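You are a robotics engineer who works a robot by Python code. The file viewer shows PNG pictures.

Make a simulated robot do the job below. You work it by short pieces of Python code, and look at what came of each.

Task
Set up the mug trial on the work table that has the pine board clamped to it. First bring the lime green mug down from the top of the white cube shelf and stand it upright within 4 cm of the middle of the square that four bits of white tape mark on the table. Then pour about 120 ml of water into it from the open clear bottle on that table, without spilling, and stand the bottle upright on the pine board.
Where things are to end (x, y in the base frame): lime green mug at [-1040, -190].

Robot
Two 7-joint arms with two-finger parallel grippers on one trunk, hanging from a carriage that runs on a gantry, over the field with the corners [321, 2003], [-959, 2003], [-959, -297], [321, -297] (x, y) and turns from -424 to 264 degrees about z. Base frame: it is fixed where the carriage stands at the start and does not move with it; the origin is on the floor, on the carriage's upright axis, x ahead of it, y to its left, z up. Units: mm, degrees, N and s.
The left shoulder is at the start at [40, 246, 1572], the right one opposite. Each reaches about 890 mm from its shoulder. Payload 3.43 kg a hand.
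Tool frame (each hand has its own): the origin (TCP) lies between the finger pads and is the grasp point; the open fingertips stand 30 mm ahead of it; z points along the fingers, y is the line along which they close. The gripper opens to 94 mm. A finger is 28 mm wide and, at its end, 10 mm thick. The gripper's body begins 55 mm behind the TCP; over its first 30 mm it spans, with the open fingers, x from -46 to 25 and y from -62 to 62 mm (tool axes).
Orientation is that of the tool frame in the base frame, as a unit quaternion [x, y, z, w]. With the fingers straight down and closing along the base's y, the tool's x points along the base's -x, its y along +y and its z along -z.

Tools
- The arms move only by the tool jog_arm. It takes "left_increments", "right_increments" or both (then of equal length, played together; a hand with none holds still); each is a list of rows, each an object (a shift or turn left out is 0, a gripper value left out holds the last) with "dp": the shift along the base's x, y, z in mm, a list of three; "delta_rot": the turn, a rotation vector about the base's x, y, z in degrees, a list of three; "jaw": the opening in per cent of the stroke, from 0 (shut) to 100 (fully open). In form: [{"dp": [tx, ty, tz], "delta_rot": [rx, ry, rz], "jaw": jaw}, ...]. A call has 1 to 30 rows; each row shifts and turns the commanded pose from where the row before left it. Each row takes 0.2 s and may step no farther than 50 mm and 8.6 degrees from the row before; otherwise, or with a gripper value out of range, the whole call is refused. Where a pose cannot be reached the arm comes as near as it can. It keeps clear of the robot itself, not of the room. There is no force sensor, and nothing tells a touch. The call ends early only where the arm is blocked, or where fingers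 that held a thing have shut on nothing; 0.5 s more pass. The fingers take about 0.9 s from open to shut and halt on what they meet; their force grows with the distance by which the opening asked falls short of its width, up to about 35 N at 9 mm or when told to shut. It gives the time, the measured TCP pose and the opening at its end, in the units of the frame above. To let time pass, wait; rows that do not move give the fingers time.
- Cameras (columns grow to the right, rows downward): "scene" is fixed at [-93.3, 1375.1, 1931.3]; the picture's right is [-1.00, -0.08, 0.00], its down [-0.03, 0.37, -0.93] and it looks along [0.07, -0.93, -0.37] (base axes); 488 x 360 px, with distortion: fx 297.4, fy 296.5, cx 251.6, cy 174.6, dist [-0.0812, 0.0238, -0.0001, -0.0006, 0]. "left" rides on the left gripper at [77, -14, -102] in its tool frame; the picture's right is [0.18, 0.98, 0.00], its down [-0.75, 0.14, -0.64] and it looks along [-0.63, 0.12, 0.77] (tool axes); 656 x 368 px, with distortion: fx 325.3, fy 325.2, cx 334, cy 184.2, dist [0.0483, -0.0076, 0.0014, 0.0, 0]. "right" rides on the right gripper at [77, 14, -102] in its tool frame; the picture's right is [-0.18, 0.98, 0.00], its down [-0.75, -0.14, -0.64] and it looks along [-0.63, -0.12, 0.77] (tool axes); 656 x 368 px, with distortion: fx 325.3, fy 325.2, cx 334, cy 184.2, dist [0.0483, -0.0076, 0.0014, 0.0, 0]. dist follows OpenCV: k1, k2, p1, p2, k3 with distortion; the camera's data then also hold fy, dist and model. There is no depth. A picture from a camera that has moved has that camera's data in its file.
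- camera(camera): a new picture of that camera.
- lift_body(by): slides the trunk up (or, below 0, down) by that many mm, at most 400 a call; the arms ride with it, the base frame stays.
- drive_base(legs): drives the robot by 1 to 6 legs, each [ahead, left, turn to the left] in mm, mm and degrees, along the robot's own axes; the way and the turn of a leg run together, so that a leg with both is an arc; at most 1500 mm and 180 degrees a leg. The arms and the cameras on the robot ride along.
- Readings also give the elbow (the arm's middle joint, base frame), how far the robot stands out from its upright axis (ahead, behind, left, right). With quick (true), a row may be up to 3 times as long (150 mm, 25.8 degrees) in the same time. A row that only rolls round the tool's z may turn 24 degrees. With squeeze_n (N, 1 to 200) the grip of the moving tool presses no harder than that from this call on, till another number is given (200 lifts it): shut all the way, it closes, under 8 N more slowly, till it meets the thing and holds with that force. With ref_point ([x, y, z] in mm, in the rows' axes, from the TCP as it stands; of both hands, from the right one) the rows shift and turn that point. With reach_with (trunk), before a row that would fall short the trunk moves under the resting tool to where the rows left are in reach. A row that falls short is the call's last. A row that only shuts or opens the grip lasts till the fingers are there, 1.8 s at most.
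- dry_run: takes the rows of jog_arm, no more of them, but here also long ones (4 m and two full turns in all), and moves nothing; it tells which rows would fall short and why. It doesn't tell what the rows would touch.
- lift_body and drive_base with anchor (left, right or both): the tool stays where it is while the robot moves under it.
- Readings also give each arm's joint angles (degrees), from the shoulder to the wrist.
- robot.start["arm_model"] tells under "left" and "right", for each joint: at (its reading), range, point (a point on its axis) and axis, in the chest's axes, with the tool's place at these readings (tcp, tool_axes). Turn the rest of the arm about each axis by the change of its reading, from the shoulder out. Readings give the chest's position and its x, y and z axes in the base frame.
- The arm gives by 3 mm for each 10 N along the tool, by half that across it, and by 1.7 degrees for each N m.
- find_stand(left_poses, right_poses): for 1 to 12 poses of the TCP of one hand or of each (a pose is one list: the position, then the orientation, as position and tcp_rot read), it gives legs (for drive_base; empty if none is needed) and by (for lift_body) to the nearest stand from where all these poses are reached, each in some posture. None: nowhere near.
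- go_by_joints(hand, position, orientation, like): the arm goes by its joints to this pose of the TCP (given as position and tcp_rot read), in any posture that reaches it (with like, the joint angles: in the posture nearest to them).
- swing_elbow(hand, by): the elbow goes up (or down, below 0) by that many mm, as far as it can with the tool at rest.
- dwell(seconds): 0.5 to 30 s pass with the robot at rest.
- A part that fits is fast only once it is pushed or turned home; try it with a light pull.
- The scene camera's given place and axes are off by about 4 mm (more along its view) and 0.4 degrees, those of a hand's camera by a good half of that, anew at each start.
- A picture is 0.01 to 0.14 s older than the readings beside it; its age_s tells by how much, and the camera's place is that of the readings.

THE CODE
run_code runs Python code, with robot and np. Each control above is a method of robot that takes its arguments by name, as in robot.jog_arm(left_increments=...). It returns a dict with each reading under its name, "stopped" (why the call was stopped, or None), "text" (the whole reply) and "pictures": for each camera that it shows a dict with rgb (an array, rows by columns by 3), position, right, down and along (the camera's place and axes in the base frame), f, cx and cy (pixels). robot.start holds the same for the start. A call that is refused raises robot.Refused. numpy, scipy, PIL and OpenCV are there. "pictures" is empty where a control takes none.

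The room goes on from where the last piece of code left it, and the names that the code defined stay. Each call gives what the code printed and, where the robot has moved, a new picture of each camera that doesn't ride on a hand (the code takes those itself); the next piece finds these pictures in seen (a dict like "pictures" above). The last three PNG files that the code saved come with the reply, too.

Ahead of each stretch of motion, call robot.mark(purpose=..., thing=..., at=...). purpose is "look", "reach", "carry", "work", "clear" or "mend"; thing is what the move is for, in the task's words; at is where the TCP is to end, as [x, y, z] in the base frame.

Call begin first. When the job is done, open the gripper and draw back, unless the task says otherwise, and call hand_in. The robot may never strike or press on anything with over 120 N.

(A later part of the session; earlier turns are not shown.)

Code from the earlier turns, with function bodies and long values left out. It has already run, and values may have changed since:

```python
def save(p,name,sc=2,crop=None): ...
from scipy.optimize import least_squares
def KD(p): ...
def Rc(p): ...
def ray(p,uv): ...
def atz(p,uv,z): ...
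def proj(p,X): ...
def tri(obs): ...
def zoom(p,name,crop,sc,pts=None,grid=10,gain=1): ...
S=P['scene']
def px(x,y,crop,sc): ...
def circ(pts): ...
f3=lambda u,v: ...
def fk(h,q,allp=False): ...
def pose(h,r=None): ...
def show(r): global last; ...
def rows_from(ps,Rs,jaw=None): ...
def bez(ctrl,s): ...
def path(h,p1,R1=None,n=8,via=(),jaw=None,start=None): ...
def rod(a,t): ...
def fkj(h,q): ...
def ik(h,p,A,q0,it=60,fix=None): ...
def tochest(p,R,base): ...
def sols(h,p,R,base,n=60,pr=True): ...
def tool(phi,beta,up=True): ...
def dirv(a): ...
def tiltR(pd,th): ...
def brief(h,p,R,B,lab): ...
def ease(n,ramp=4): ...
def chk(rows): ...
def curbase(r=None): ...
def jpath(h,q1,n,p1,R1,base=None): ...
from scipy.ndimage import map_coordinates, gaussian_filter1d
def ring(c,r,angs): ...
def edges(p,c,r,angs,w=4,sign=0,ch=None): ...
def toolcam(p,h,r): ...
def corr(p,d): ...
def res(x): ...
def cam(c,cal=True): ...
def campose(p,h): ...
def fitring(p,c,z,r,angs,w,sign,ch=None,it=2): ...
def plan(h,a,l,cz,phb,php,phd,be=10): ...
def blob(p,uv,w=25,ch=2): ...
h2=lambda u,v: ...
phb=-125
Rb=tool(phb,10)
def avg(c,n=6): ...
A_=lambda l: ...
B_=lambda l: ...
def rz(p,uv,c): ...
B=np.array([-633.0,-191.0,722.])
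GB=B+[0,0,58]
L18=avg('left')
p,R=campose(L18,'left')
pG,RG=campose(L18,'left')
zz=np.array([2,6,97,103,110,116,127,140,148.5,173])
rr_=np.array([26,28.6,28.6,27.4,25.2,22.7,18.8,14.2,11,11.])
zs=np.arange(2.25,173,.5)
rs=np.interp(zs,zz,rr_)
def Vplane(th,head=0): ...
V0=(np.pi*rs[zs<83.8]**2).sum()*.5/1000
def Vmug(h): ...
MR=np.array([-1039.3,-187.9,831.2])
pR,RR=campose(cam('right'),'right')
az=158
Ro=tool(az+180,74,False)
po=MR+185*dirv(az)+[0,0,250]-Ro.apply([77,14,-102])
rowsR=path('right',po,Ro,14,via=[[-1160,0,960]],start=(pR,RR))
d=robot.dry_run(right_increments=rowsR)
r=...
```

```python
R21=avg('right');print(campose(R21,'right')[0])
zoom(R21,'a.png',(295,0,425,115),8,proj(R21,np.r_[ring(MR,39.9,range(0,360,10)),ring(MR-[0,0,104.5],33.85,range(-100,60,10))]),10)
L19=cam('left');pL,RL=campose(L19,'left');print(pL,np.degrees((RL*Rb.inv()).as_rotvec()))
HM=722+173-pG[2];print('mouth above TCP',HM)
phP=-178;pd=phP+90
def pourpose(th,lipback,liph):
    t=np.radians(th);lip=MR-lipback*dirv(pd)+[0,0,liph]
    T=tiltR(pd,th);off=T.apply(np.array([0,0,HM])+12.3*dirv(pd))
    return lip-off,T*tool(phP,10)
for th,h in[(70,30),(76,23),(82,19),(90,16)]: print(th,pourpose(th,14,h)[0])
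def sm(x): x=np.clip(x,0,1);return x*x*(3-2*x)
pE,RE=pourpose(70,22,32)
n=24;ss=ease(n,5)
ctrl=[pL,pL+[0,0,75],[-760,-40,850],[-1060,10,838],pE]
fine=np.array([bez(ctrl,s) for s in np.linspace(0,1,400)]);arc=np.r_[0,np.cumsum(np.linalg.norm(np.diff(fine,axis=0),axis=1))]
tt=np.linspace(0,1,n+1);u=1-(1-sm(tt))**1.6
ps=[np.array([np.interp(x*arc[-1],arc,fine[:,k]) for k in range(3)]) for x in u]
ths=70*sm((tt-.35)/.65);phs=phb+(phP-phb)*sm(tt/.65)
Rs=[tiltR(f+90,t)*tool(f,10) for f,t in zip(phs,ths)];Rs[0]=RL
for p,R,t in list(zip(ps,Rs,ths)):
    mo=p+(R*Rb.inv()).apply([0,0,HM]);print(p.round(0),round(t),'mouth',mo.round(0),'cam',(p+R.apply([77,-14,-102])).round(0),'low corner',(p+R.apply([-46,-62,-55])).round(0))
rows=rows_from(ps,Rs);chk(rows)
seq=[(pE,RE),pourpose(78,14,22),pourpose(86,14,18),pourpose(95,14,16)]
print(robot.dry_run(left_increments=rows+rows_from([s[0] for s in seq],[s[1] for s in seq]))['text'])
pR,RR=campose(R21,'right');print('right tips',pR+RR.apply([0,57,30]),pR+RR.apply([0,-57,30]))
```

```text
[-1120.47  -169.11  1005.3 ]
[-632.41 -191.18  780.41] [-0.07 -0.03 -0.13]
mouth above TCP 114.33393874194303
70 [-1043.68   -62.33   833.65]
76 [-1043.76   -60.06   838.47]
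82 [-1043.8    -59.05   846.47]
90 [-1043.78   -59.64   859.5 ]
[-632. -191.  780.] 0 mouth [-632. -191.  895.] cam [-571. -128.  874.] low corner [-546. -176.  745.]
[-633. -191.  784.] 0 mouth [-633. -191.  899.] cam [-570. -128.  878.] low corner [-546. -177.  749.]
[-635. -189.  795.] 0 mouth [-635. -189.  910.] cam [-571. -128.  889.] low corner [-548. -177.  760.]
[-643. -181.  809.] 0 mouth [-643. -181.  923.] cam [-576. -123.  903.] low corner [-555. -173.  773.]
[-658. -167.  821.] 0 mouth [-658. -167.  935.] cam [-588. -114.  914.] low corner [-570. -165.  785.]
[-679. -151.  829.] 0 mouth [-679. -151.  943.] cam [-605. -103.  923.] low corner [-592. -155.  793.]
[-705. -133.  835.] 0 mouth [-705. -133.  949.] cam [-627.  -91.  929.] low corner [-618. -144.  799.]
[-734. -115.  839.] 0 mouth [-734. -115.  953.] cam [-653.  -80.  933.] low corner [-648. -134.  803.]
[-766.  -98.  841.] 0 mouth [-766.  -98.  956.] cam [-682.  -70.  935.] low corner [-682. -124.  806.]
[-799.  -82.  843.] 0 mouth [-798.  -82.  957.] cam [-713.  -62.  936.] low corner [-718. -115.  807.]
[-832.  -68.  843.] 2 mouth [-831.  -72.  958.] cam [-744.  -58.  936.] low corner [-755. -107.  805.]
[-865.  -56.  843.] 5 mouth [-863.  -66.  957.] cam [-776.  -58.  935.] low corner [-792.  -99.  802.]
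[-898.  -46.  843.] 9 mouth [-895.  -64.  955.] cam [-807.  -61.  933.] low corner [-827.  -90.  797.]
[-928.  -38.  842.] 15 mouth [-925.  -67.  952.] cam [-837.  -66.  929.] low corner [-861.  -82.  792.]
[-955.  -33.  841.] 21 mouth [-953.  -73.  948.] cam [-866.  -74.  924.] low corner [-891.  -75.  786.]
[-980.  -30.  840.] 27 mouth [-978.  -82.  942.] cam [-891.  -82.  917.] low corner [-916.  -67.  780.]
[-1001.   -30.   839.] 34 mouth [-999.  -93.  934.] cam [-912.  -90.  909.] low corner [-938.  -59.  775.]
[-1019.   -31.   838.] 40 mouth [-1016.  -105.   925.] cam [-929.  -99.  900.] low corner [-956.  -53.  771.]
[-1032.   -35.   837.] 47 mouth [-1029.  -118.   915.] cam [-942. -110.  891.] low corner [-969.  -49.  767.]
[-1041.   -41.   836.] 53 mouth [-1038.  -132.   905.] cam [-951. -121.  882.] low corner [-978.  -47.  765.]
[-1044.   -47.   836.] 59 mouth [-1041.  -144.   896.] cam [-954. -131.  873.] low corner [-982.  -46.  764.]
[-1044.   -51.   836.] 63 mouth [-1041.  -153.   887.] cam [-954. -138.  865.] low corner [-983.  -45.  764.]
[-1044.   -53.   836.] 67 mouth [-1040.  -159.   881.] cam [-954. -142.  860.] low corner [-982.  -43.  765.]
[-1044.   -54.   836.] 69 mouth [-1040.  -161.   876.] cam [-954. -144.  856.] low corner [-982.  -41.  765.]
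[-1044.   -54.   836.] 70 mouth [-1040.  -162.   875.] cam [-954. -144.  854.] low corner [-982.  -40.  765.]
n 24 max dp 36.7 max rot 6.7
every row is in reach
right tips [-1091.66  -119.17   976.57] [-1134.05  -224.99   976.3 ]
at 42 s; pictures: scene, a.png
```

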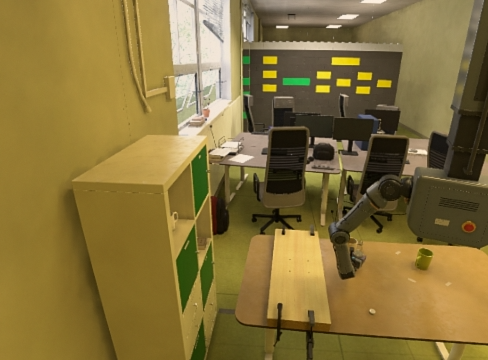

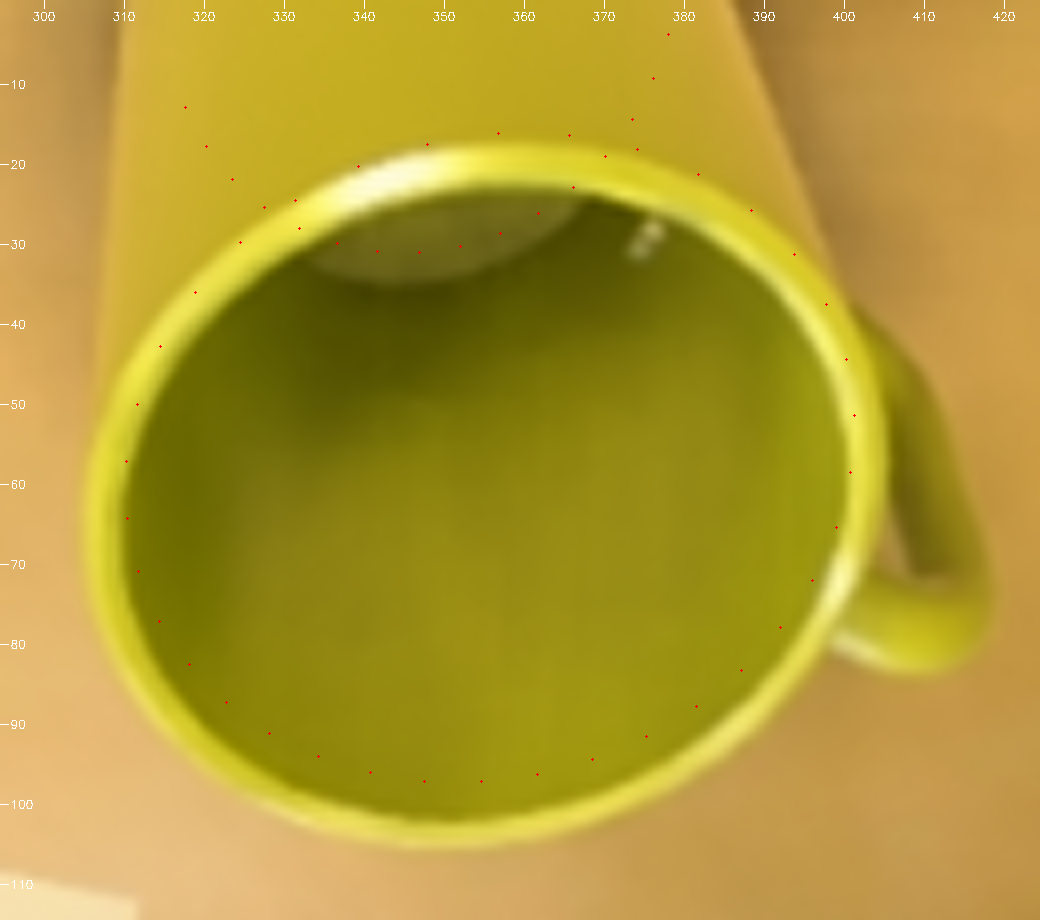

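```python
pE,RE=pourpose(68,22,35)
n=28
ctrl=[pL,pL+[0,0,75],[-760,-40,850],[-1060,10,838],pE]
fine=np.array([bez(ctrl,s) for s in np.linspace(0,1,400)]);arc=np.r_[0,np.cumsum(np.linalg.norm(np.diff(fine,axis=0),axis=1))]
tt=np.linspace(0,1,n+1);u=1-(1-sm(tt))**1.8
ps=[np.array([np.interp(x*arc[-1],arc,fine[:,k]) for k in range(3)]) for x in u]
ths=68*sm((tt-.33)/.67);phs=phb+(phP-phb)*sm(tt/.62)
Rs=[tiltR(f+90,t)*tool(f,10) for f,t in zip(phs,ths)];Rs[0]=RL
rows=rows_from(ps,Rs);chk(rows);d=robot.dry_run(left_increments=rows);print(d['text'])
print('tapes in right cam',proj(R21,[[-942.3,-328.7,722.5],[-928.4,-60.3,722.5]]),blob(R21,(296,114),20))
if 'every' in d['text']:
    robot.mark(purpose='carry',thing='open clear bottle',at=[float(v) for v in pE])
    r=robot.jog_arm(left_increments=rows);show(r)
    R22=cam('right');L22=cam('left');pL,RL=campose(L22,'left');print(pE,pL,np.degrees((RL*RE.inv()).as_rotvec()))
    zoom(R22,'r.png',(290,0,656,230),4,None,20);save(L22,'l.png')
```

```text
n 28 max dp 33.1 max rot 5.4
every row is in reach
tapes in right cam [[296.5  111.47]
 [492.61  17.25]] [295.85 113.4 ]
time_s: 47.8
left_position: [-1044.7, -56.9, 837.6]
left_tcp_rot: [-0.371, 0.629, 0.416, -0.541]
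left_finger_gap: 61.3
left_joint angles: [18.6, 17.9, -76.3, 65.1, -4.0, 34.9, -91.9]
left_elbow: [-582.3, -16.1, 1078.2]
right_position: [-1121.6, -168.3, 1005.9]
right_tcp_rot: [0.189, 0.972, -0.025, 0.136]
right_finger_gap: 93.7
right_joint angles: [68.3, 39.0, -82.3, 96.6, -72.1, -8.5, 55.4]
right_elbow: [-1348.9, 88.1, 1291.4]
left joints allow a turn about the tool's z of: [130.0, -320.0]
trunk travel left (down, up): [-544.0, 237.0]
robot x, y, heading: [-835.5, 235.1, -109.3]
stands out: [542.0, 94.0, 401.0, 509.0]
chest position: [-836.8, 233.9, 1391.9]
chest axes: [[-0.3314, -0.9435, -0.0001], [0.9435, -0.3314, 0.0], [-0.0001, 0.0, 1.0]]
stopped None
[-1043.93   -55.36   834.77] [-1044.67   -54.58   835.03] [-0.1  -0.22  0.08]
at 48 s; pictures: scene, r.png, l.png
```

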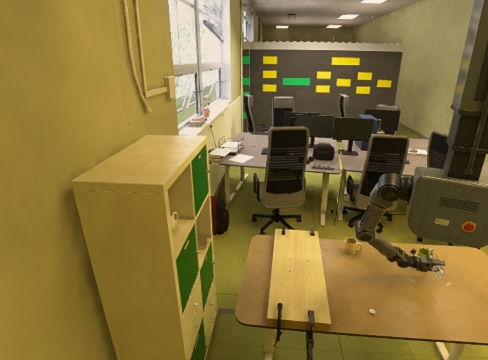

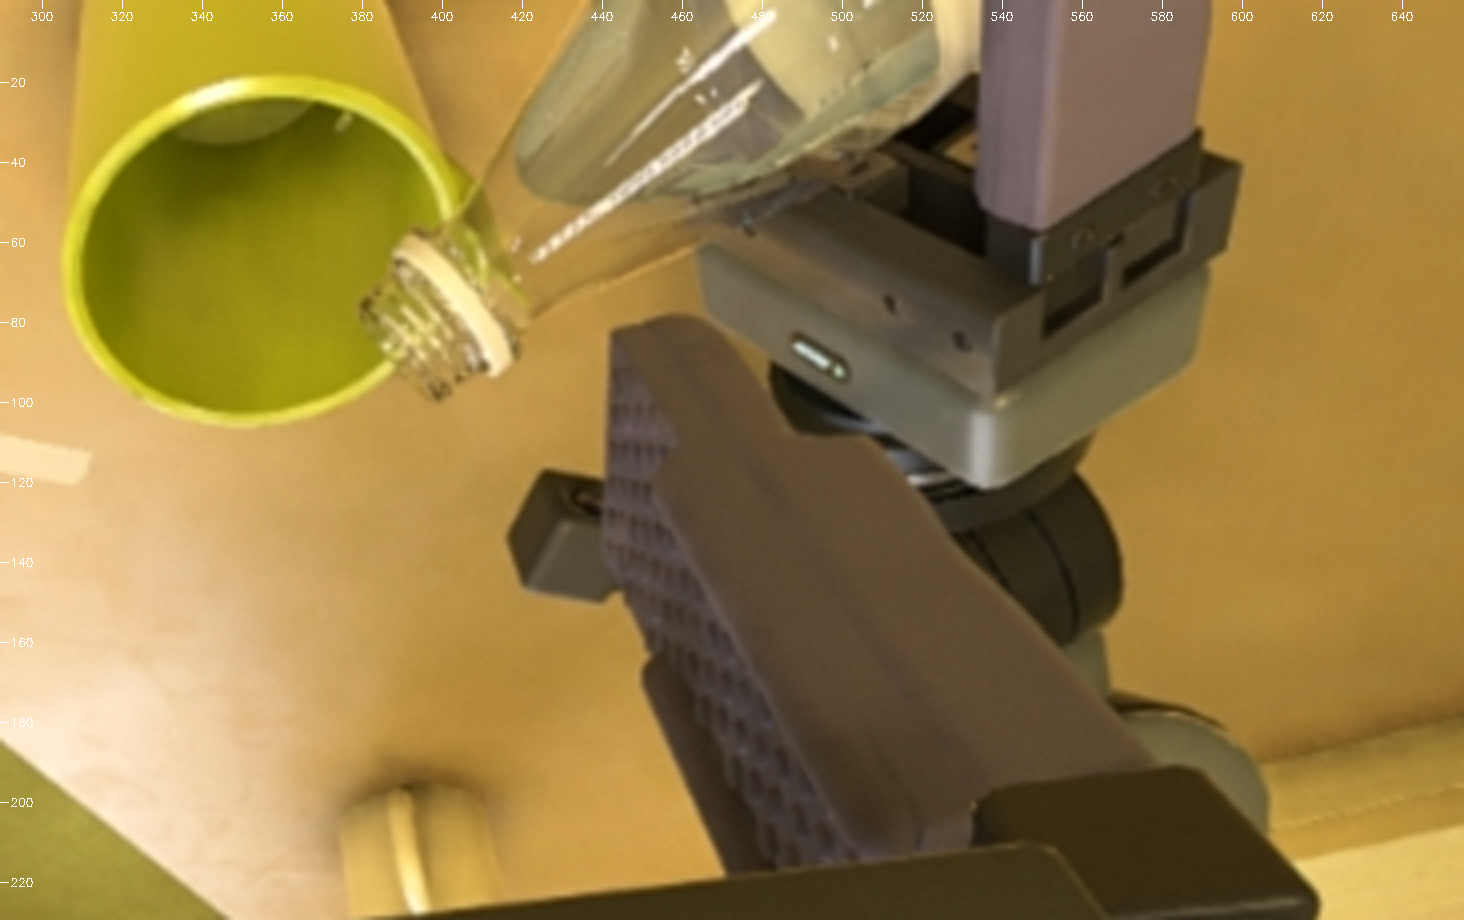

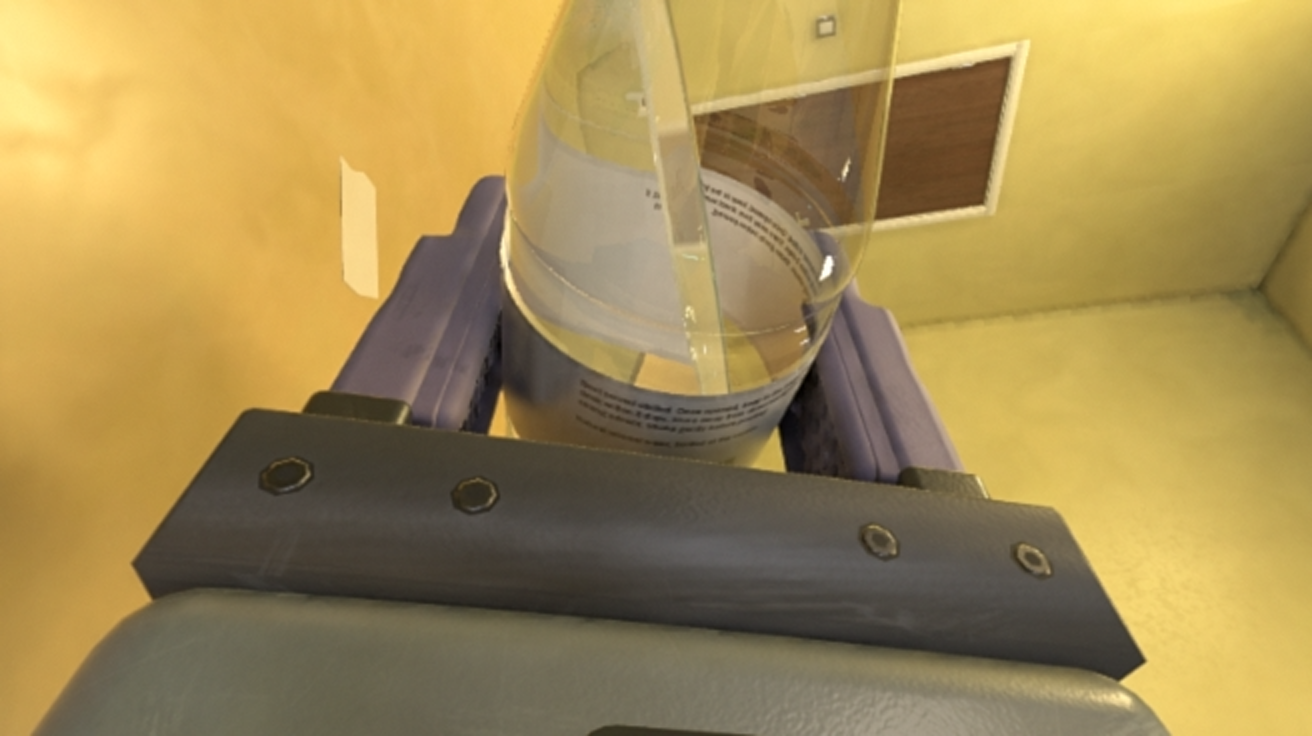

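```python
def bottlepts(p,R,prof,angs=range(0,360,20)):
    T=R*RG.inv();return np.concatenate([p+T.apply(ring([B[0],B[1],722+h],r,angs)-pG) for h,r in prof])
for Rx in (R21,R22):
    c,r_,sd,E=fitring(Rx,[-1034,-190],831.2,39.9,range(-130,10,5),3,1,2)
    print(c,r_,sd)
    c,r_,sd,Eb=fitring(Rx,[-1034,-190],726.7,33.85,range(-55,10,4),2.5,-1,2,it=1)
    print('bottom',[np.round(np.linalg.norm(atz(Rx,u,726.7)[:2]-MR[:2]),1) for u in Eb[::3]])
    print('tape',atz(Rx,blob(Rx,(296,114),20),722.5))
man=[px(x,y,(295,0),8) for x,y in [(122,530),(160,400),(260,275),(400,203),(540,187),(680,220),(790,310),(850,450),(830,570),(740,690),(600,790),(450,822),(300,785),(170,670)]]
for z in [826,831.2,836]: print(z,circ([atz(R21,u,z) for u in man]))
zoom(R22,'a.png',(295,0,505,125),6,proj(R22,np.r_[ring(MR,39.9,range(0,360,10)),bottlepts(pL,RL,[(173,12.3),(157,15.3),(120,23)])]),10)
zoom(L22,'b.png',(190,0,480,250),4,proj(L18,ring([*B[:2],722+76.5],30.4,range(0,360,10))),20)
zoom(L18,'c.png',(190,0,480,250),4,proj(L18,ring([*B[:2],722+76.5],30.4,range(0,360,10))),20)
```

```text
[-1034.57  -191.26] 40.452504702482095 0.11888149871242698
bottom [np.float64(38.2), np.float64(38.3), np.float64(38.3), np.float64(38.0), np.float64(37.7), np.float64(37.1)]
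tape [-939.83 -331.78  722.5 ]
[-1034.42  -191.66] 40.516106057127544 0.11397331808795731
bottom [np.float64(39.3), np.float64(39.1), np.float64(38.9), np.float64(38.7), np.float64(37.9), np.float64(37.4)]
tape [-939.12 -332.84  722.5 ]
826 (array([-1031.31,  -192.31]), np.float64(40.85134300948294), np.float64(0.4912339713990428))
831.2 (array([-1034.87,  -190.88]), np.float64(40.02177510845533), np.float64(0.48125848700747276))
836 (array([-1038.16,  -189.55]), np.float64(39.256020122881814), np.float64(0.4720503475690958))
at 48 s; pictures: a.png, b.png, c.png
```

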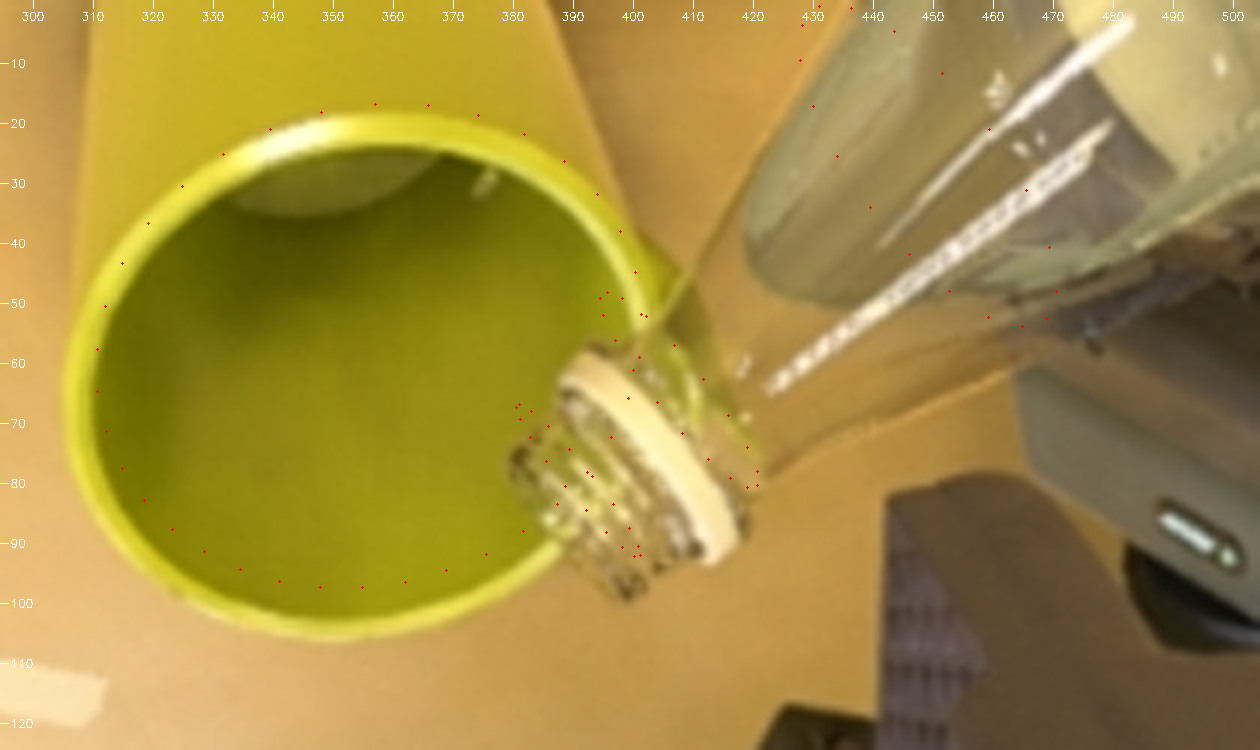

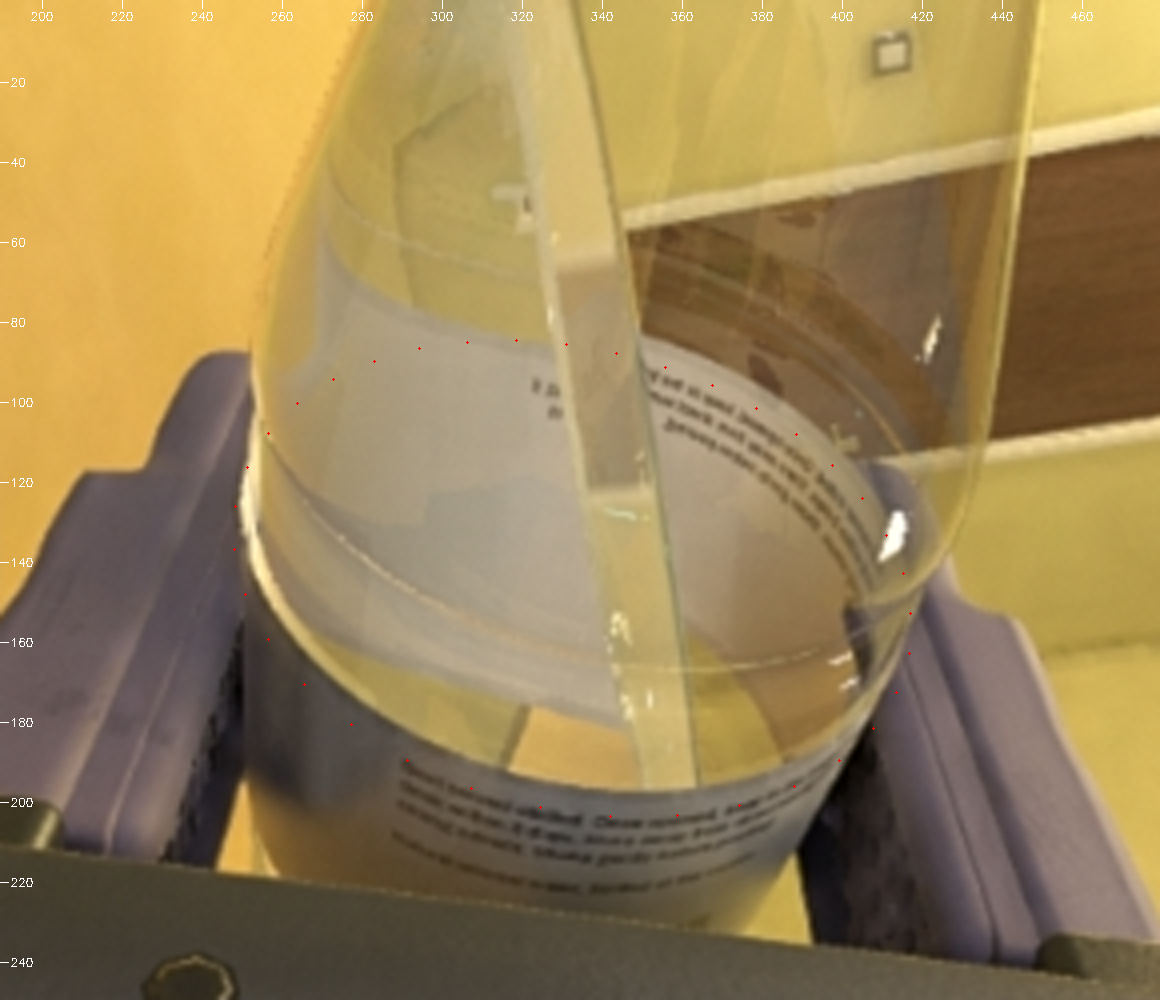

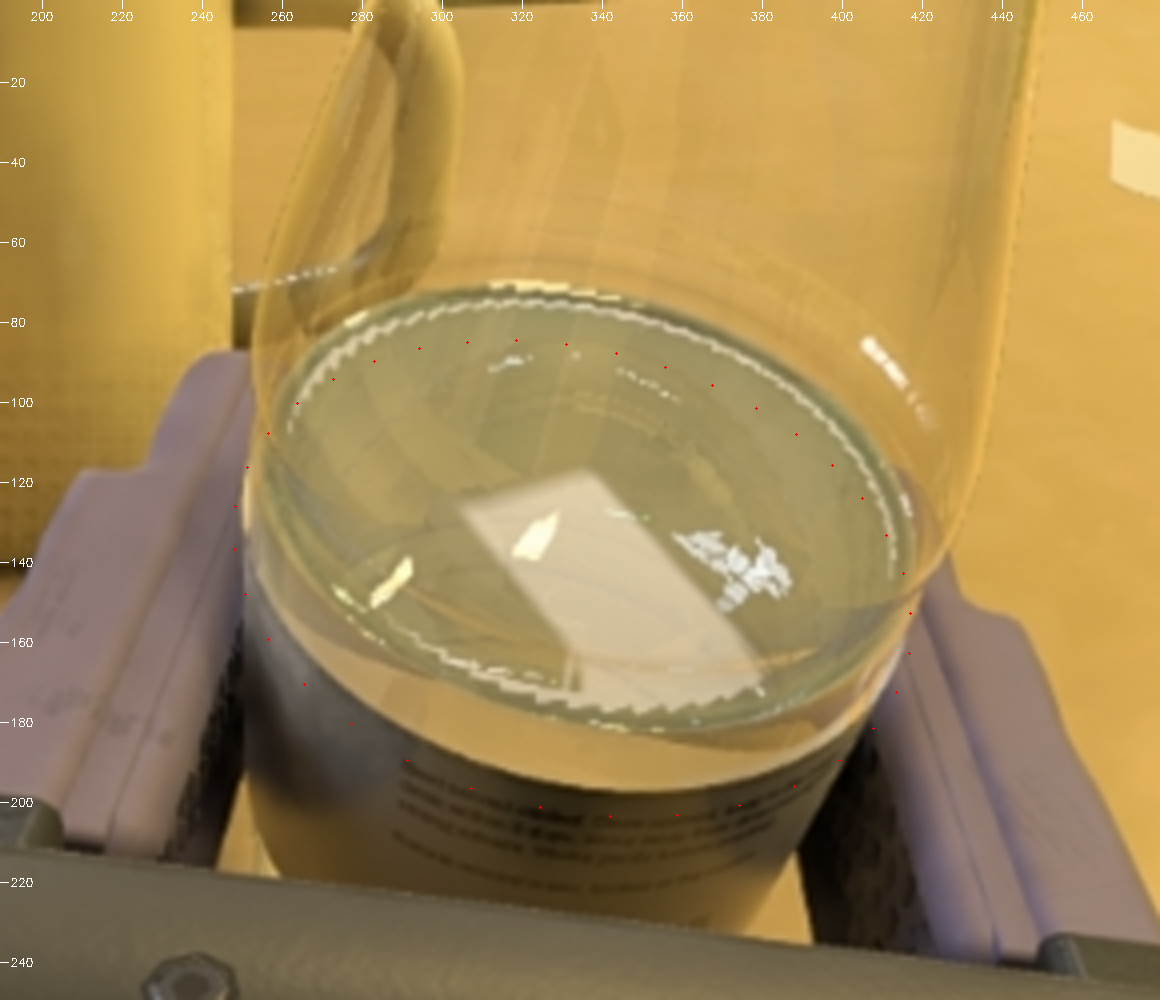

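```python
def lipfor(th): return np.interp(th,[68,74,79,100],[22,12,8,8]),np.interp(th,[68,74,80,86,100],[35,27,22,19,17])
def pourrows(ths):
    seq=[pourpose(t,*lipfor(t)) for t in ths];return rows_from([s[0] for s in seq],[s[1] for s in seq])
def tiltnow(Lx):
    p,R=campose(Lx,'left');a=(R*RG.inv()).apply([0,0,1]);return np.degrees(np.arccos(a[2]))
inc=np.array([.7,1.4,1.8,1.8,1.6,1.4,1.1,.9,.8,.7,.6,.6,.6,.6,.6,.6,.6,.6,.5,.35,.15]);print(inc.sum())
ths=68+np.r_[0,np.cumsum(inc)]*18/inc.sum()
rows=pourrows(ths);chk(rows)
robot.mark(purpose='work',thing='pour water from the clear bottle into the lime green mug',at=[float(v) for v in pourpose(89.5,*lipfor(89.5))[0]])
r=robot.jog_arm(left_increments=rows);last=r;print(r['time_s'],r['stopped'],r['left_position'],r['left_joint angles'])
R23=cam('right');L23=cam('left');print(tiltnow(L23))
zoom(R23,'a.png',(285,0,495,125),6,None,10);save(L23,'l.png')
```

```text
18.0
n 21 max dp 2.6 max rot 1.8
52.5 None [-1044.4, -65.8, 855.4] [17.4, 18.2, -70.6, 66.4, -10.2, 36.8, -77.3]
86.31513645577184
at 53 s; pictures: scene, a.png, l.png
```

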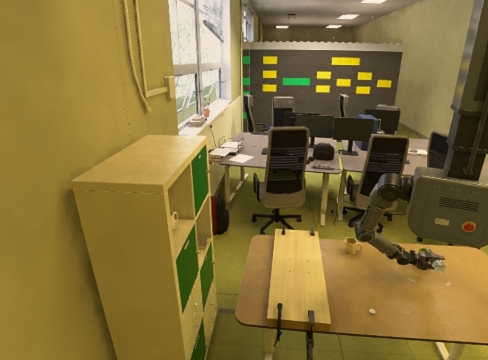

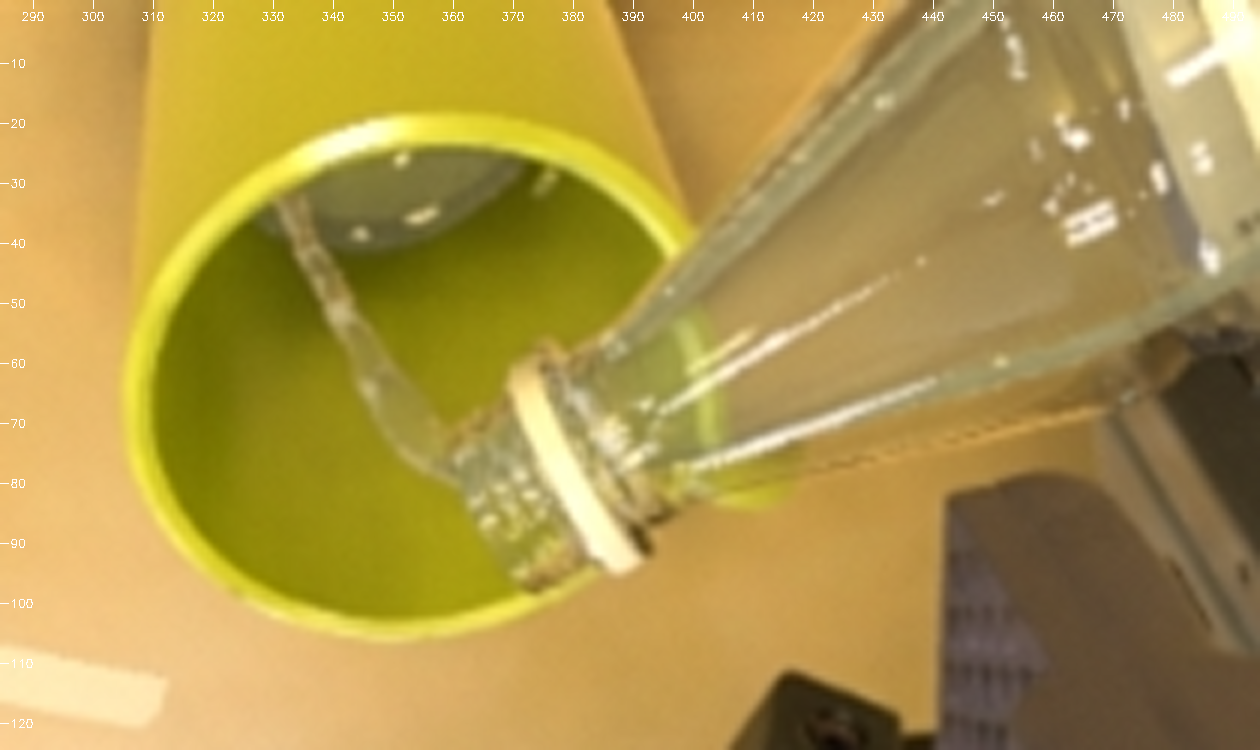

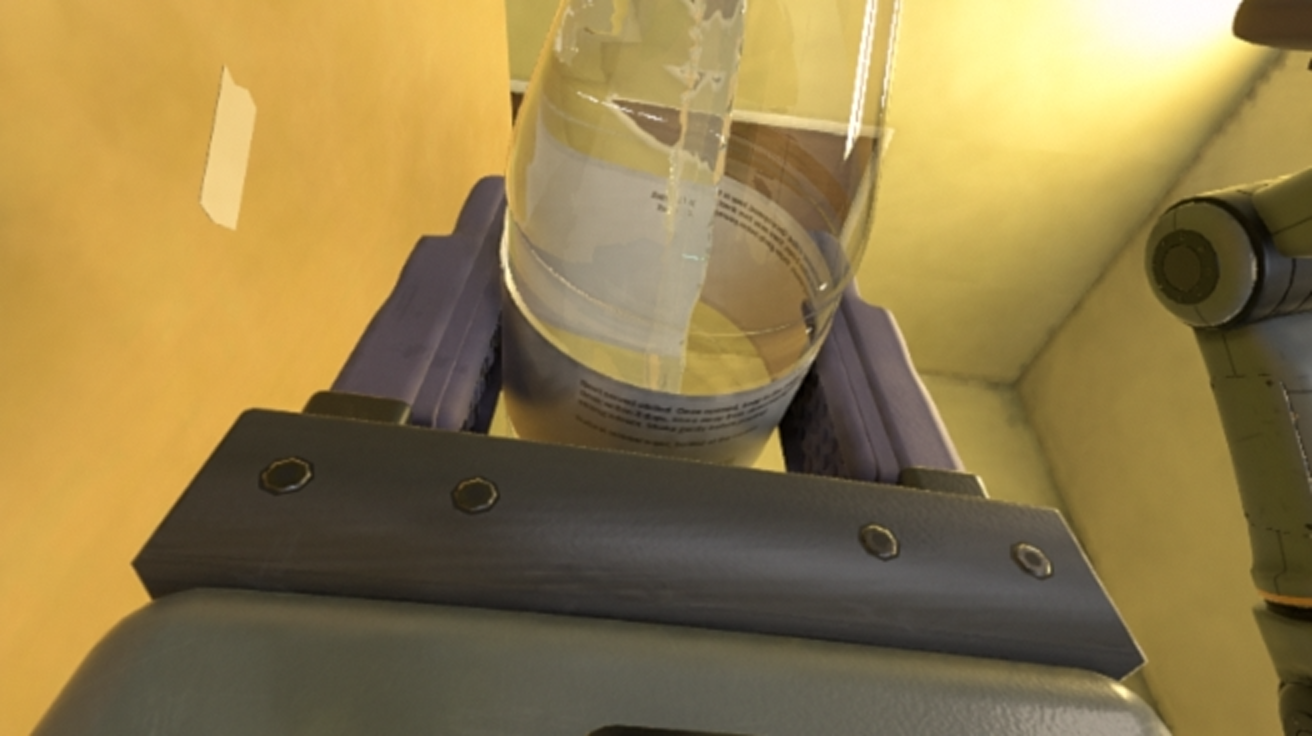

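```python
def anchor(Rx):
    c,r_,sd,E=fitring(Rx,[-1034.5,-191.3],831.2,40.4,range(-130,-15,5),3,1,2,it=1)
    X=np.array([atz(Rx,u,831.2)[:2] for u in E])
    o=least_squares(lambda c:np.linalg.norm(X-c,axis=1)-40.45,c,loss='soft_l1',f_scale=.2)
    q=dict(Rx);q['position']=Rx['position']+np.r_[MR[:2]-o.x,0];return q
def wall(h,a): return np.c_[MR[0]+(33.85+h*.0579)*np.cos(np.radians(a)),MR[1]+(33.85+h*.0579)*np.sin(np.radians(a)),726.7+h+0*a]
def level(Rx,angs=range(-50,11,6)):
    q=anchor(Rx);im=np.asarray(q['rgb']).astype(float)[:130,280:430,2];hs=np.arange(-8,60,.25);out=[]
    for a in angs:
        uv=proj(q,wall(hs,a));pr=map_coordinates(im,[uv[:,1],uv[:,0]-280],order=1);pr=np.minimum(pr,70)
        out.append(hs[gaussian_filter1d(pr,4,order=1).argmin()])
    return float(np.median(out)),np.array(out),q
R24=cam('right')
for Rx in (R21,R22,R23,R24):
    h,o,q=level(Rx);print(h,o,Vmug(h))
zoom(q,'a.png',(295,0,425,115),8,proj(q,np.r_[wall(h,np.arange(-100,60,10.)),wall(31.6,np.arange(-100,60,10.))]),10)
```

```text
-2.0 [-2.25 -2.   -2.   -2.   -2.25 -2.   -2.   -2.   -1.75 -1.75 -1.75] -7.174816397149932
-2.0 [-1.75 -1.5  -1.75 -2.   -1.75 -2.   -2.   -2.25 -2.   -2.   -1.5 ] -7.174816397149932
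8.5 [24.5  35.25  9.25  8.5   8.75  8.75  5.25  7.75  7.75  7.25  7.5 ] 31.044490941891436
17.25 [17.   17.   16.5  16.75 21.   18.25 53.75 17.25 17.   17.25 17.25] 63.94497337636096
at 57 s; pictures: a.png
```

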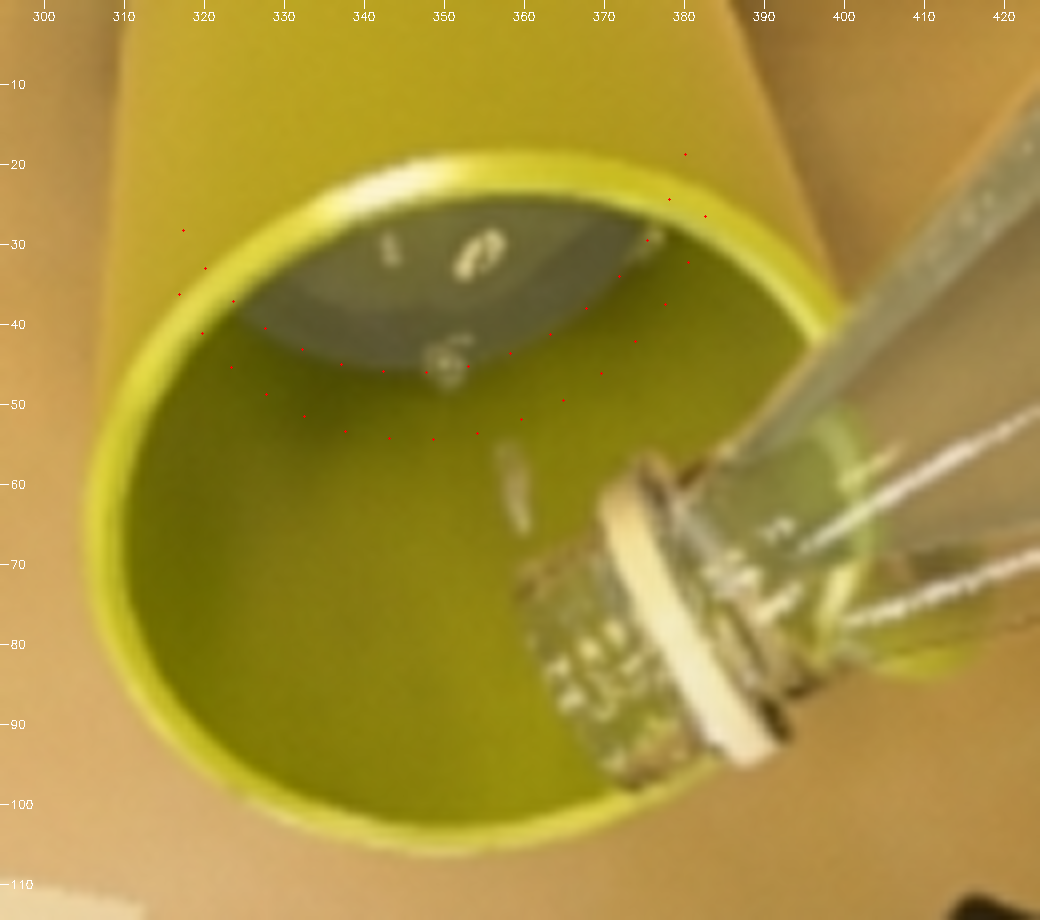

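```python
ths=86+3.6*ease(6,2)
rows=pourrows(ths);chk(rows)
r=robot.jog_arm(left_increments=rows);last=r;print(r['time_s'],r['stopped'])
R25=cam('right');L25=cam('left')
r=robot.dwell(seconds=1.5);last=r;print(r['time_s'])
R26=cam('right')
print(tiltnow(L25))
for Rx,nm in ((R25,'a.png'),(R26,'b.png')):
    h,o,q=level(Rx);print(h,o,Vmug(h+2))
    zoom(q,nm,(295,0,425,115),7,proj(q,wall(29.6,np.arange(-100,60,10.))),10)
```

```text
n 6 max dp 1.5 max rot 0.8
62.2 None
64.4
89.4561123042616
21.75 [22.75 21.75 36.75 17.   21.25 21.25 21.75 21.5  18.5  22.25 21.75] 89.01283659489275
25.0 [24.5  24.25 24.5  25.   28.25 25.25  7.25 25.5  24.75 26.   26.5 ] 101.74942163948073
at 65 s; pictures: scene, a.png, b.png
```

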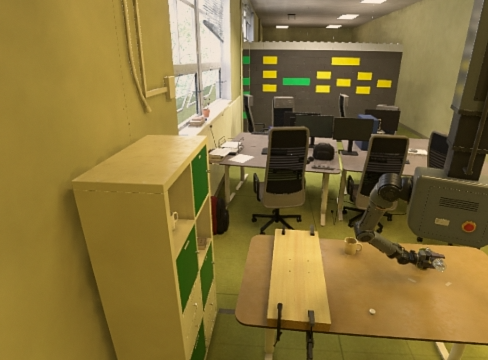

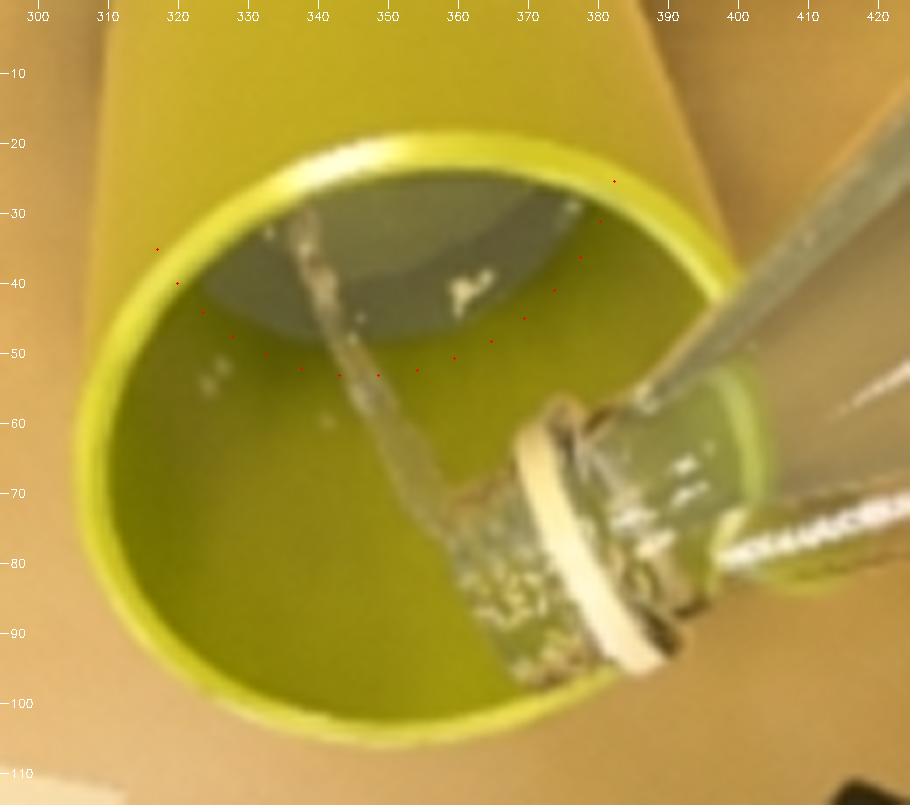

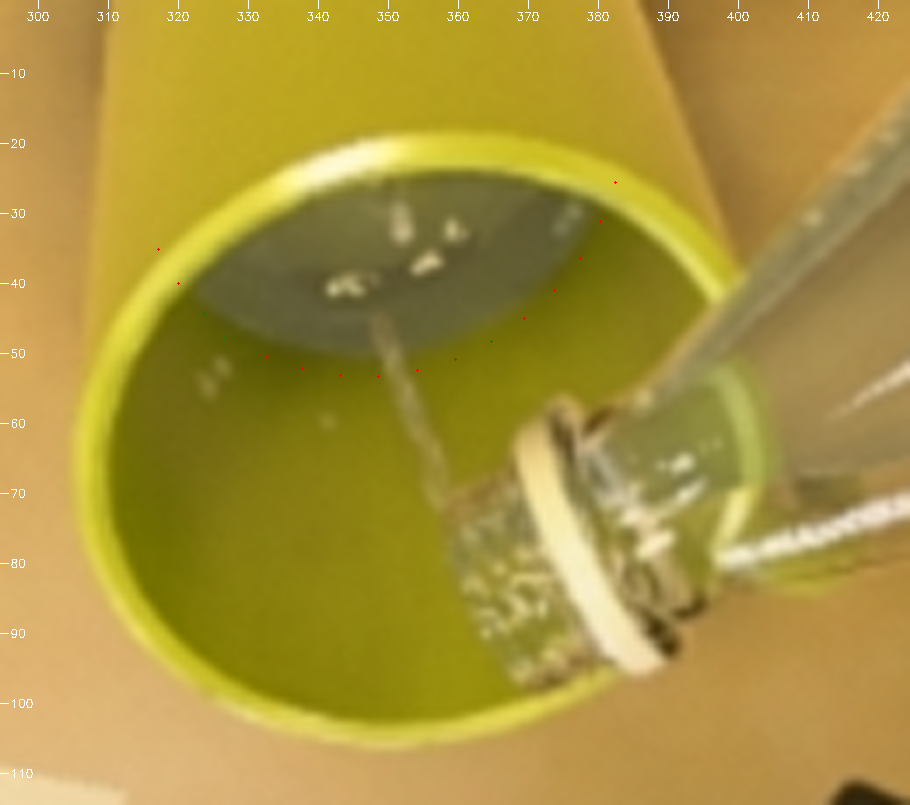

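```python
R27=cam('right');h,o,q=level(R27);print(h,o,Vmug(h+2))
zoom(q,'a.png',(295,0,425,115),7,proj(q,wall(29.6,np.arange(-100,60,10.))),10)
```

```text
29.0 [29.   29.5  29.   29.5  29.   29.25 29.25 28.5  24.5  28.75 28.5 ] 117.61208409472832
at 68 s; pictures: a.png
```

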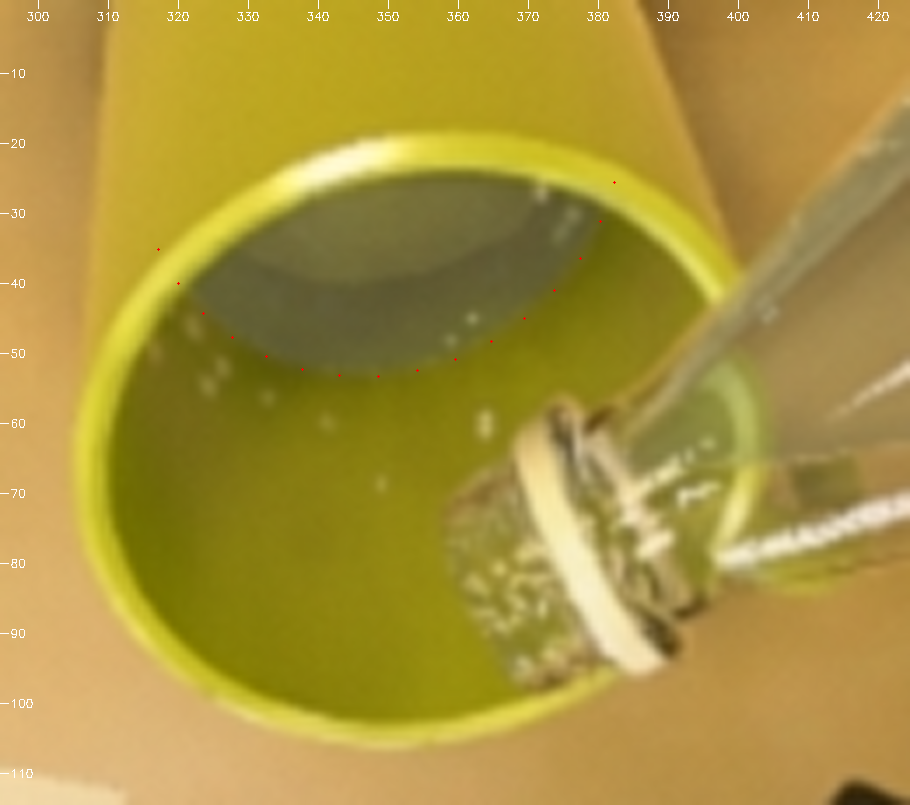

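```python
ths=89.6-21.6*ease(6,2.5)
rows=pourrows(ths);chk(rows)
r=robot.jog_arm(left_increments=rows);show(r)
R28=avg('right',4);h,o,q=level(R28);print(h,o,Vmug(h+2))
zoom(q,'a.png',(240,0,520,160),5,proj(q,wall(29.6,np.arange(-100,60,10.))),20)
L28=cam('left');pL,RL=campose(L28,'left');print(pL,tiltnow(L28))
print('holes',[atz(S,f3(*u),763).round(0)+[6,-5,0] for u in [(870,778),(924,782),(870,813),(926,817)]])
for P_ in [(-262,-135),(-320,10),(-320,-280)]:
    for f in [-120,-100,-80]:
        Rt=tool(f,10);t=np.array([*P_,822.])
        ps=[pL,np.array([-980,-20,860.]),np.array([-700,-40,870.]),t+[0,0,35],t,t-110*Rt.apply([0,0,1])+[0,0,30]]
        Rs=[RL,tool(-170,10),tool((f-178)/2,10),Rt,Rt,Rt]
        print(P_,f,robot.dry_run(left_increments=rows_from(ps,Rs))['text'][:150])
```

```text
n 6 max dp 7.3 max rot 5.1
time_s: 73.9
left_position: [-1045.5, -56.1, 835.4]
left_tcp_rot: [-0.373, 0.628, 0.415, -0.541]
left_finger_gap: 60.8
left_joint angles: [18.5, 17.8, -76.3, 65.0, -3.5, 34.8, -91.8]
left_elbow: [-580.6, -14.9, 1080.2]
right_position: [-1120.2, -169.0, 1005.0]
right_tcp_rot: [0.189, 0.972, -0.025, 0.136]
right_finger_gap: 93.7
right_joint angles: [68.3, 39.0, -82.3, 96.6, -72.1, -8.5, 55.4]
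right_elbow: [-1348.9, 88.1, 1291.4]
left joints allow a turn about the tool's z of: [130.0, -320.0]
trunk travel left (down, up): [-544.0, 237.0]
robot x, y, heading: [-835.5, 235.1, -109.3]
stands out: [542.0, 94.0, 400.0, 509.0]
chest position: [-836.7, 233.9, 1391.9]
chest axes: [[-0.3314, -0.9435, 0.0], [0.9435, -0.3314, 0.0001], [-0.0001, 0.0, 1.0]]
stopped None
29.5 [29.75 30.   29.   29.75 29.5  29.5  29.5  29.25 29.5  29.5  30.25] 119.60947629079587
[-1045.66   -54.92   835.28] 67.99558525746855
holes [array([-205., -162.,  763.]), array([-316., -157.,  763.]), array([-201.,  -51.,  763.]), array([-310.,  -47.,  763.])]
(-262, -135) -120 every row is in reach
(-262, -135) -100 every row is in reach
(-262, -135) -80 every row is in reach
(-320, 10) -120 every row is in reach
(-320, 10) -100 every row is in reach
(-320, 10) -80 every row is in reach
(-320, -280) -120 every row is in reach
(-320, -280) -100 every row is in reach
(-320, -280) -80 every row is in reach
at 74 s; pictures: scene, a.png
```

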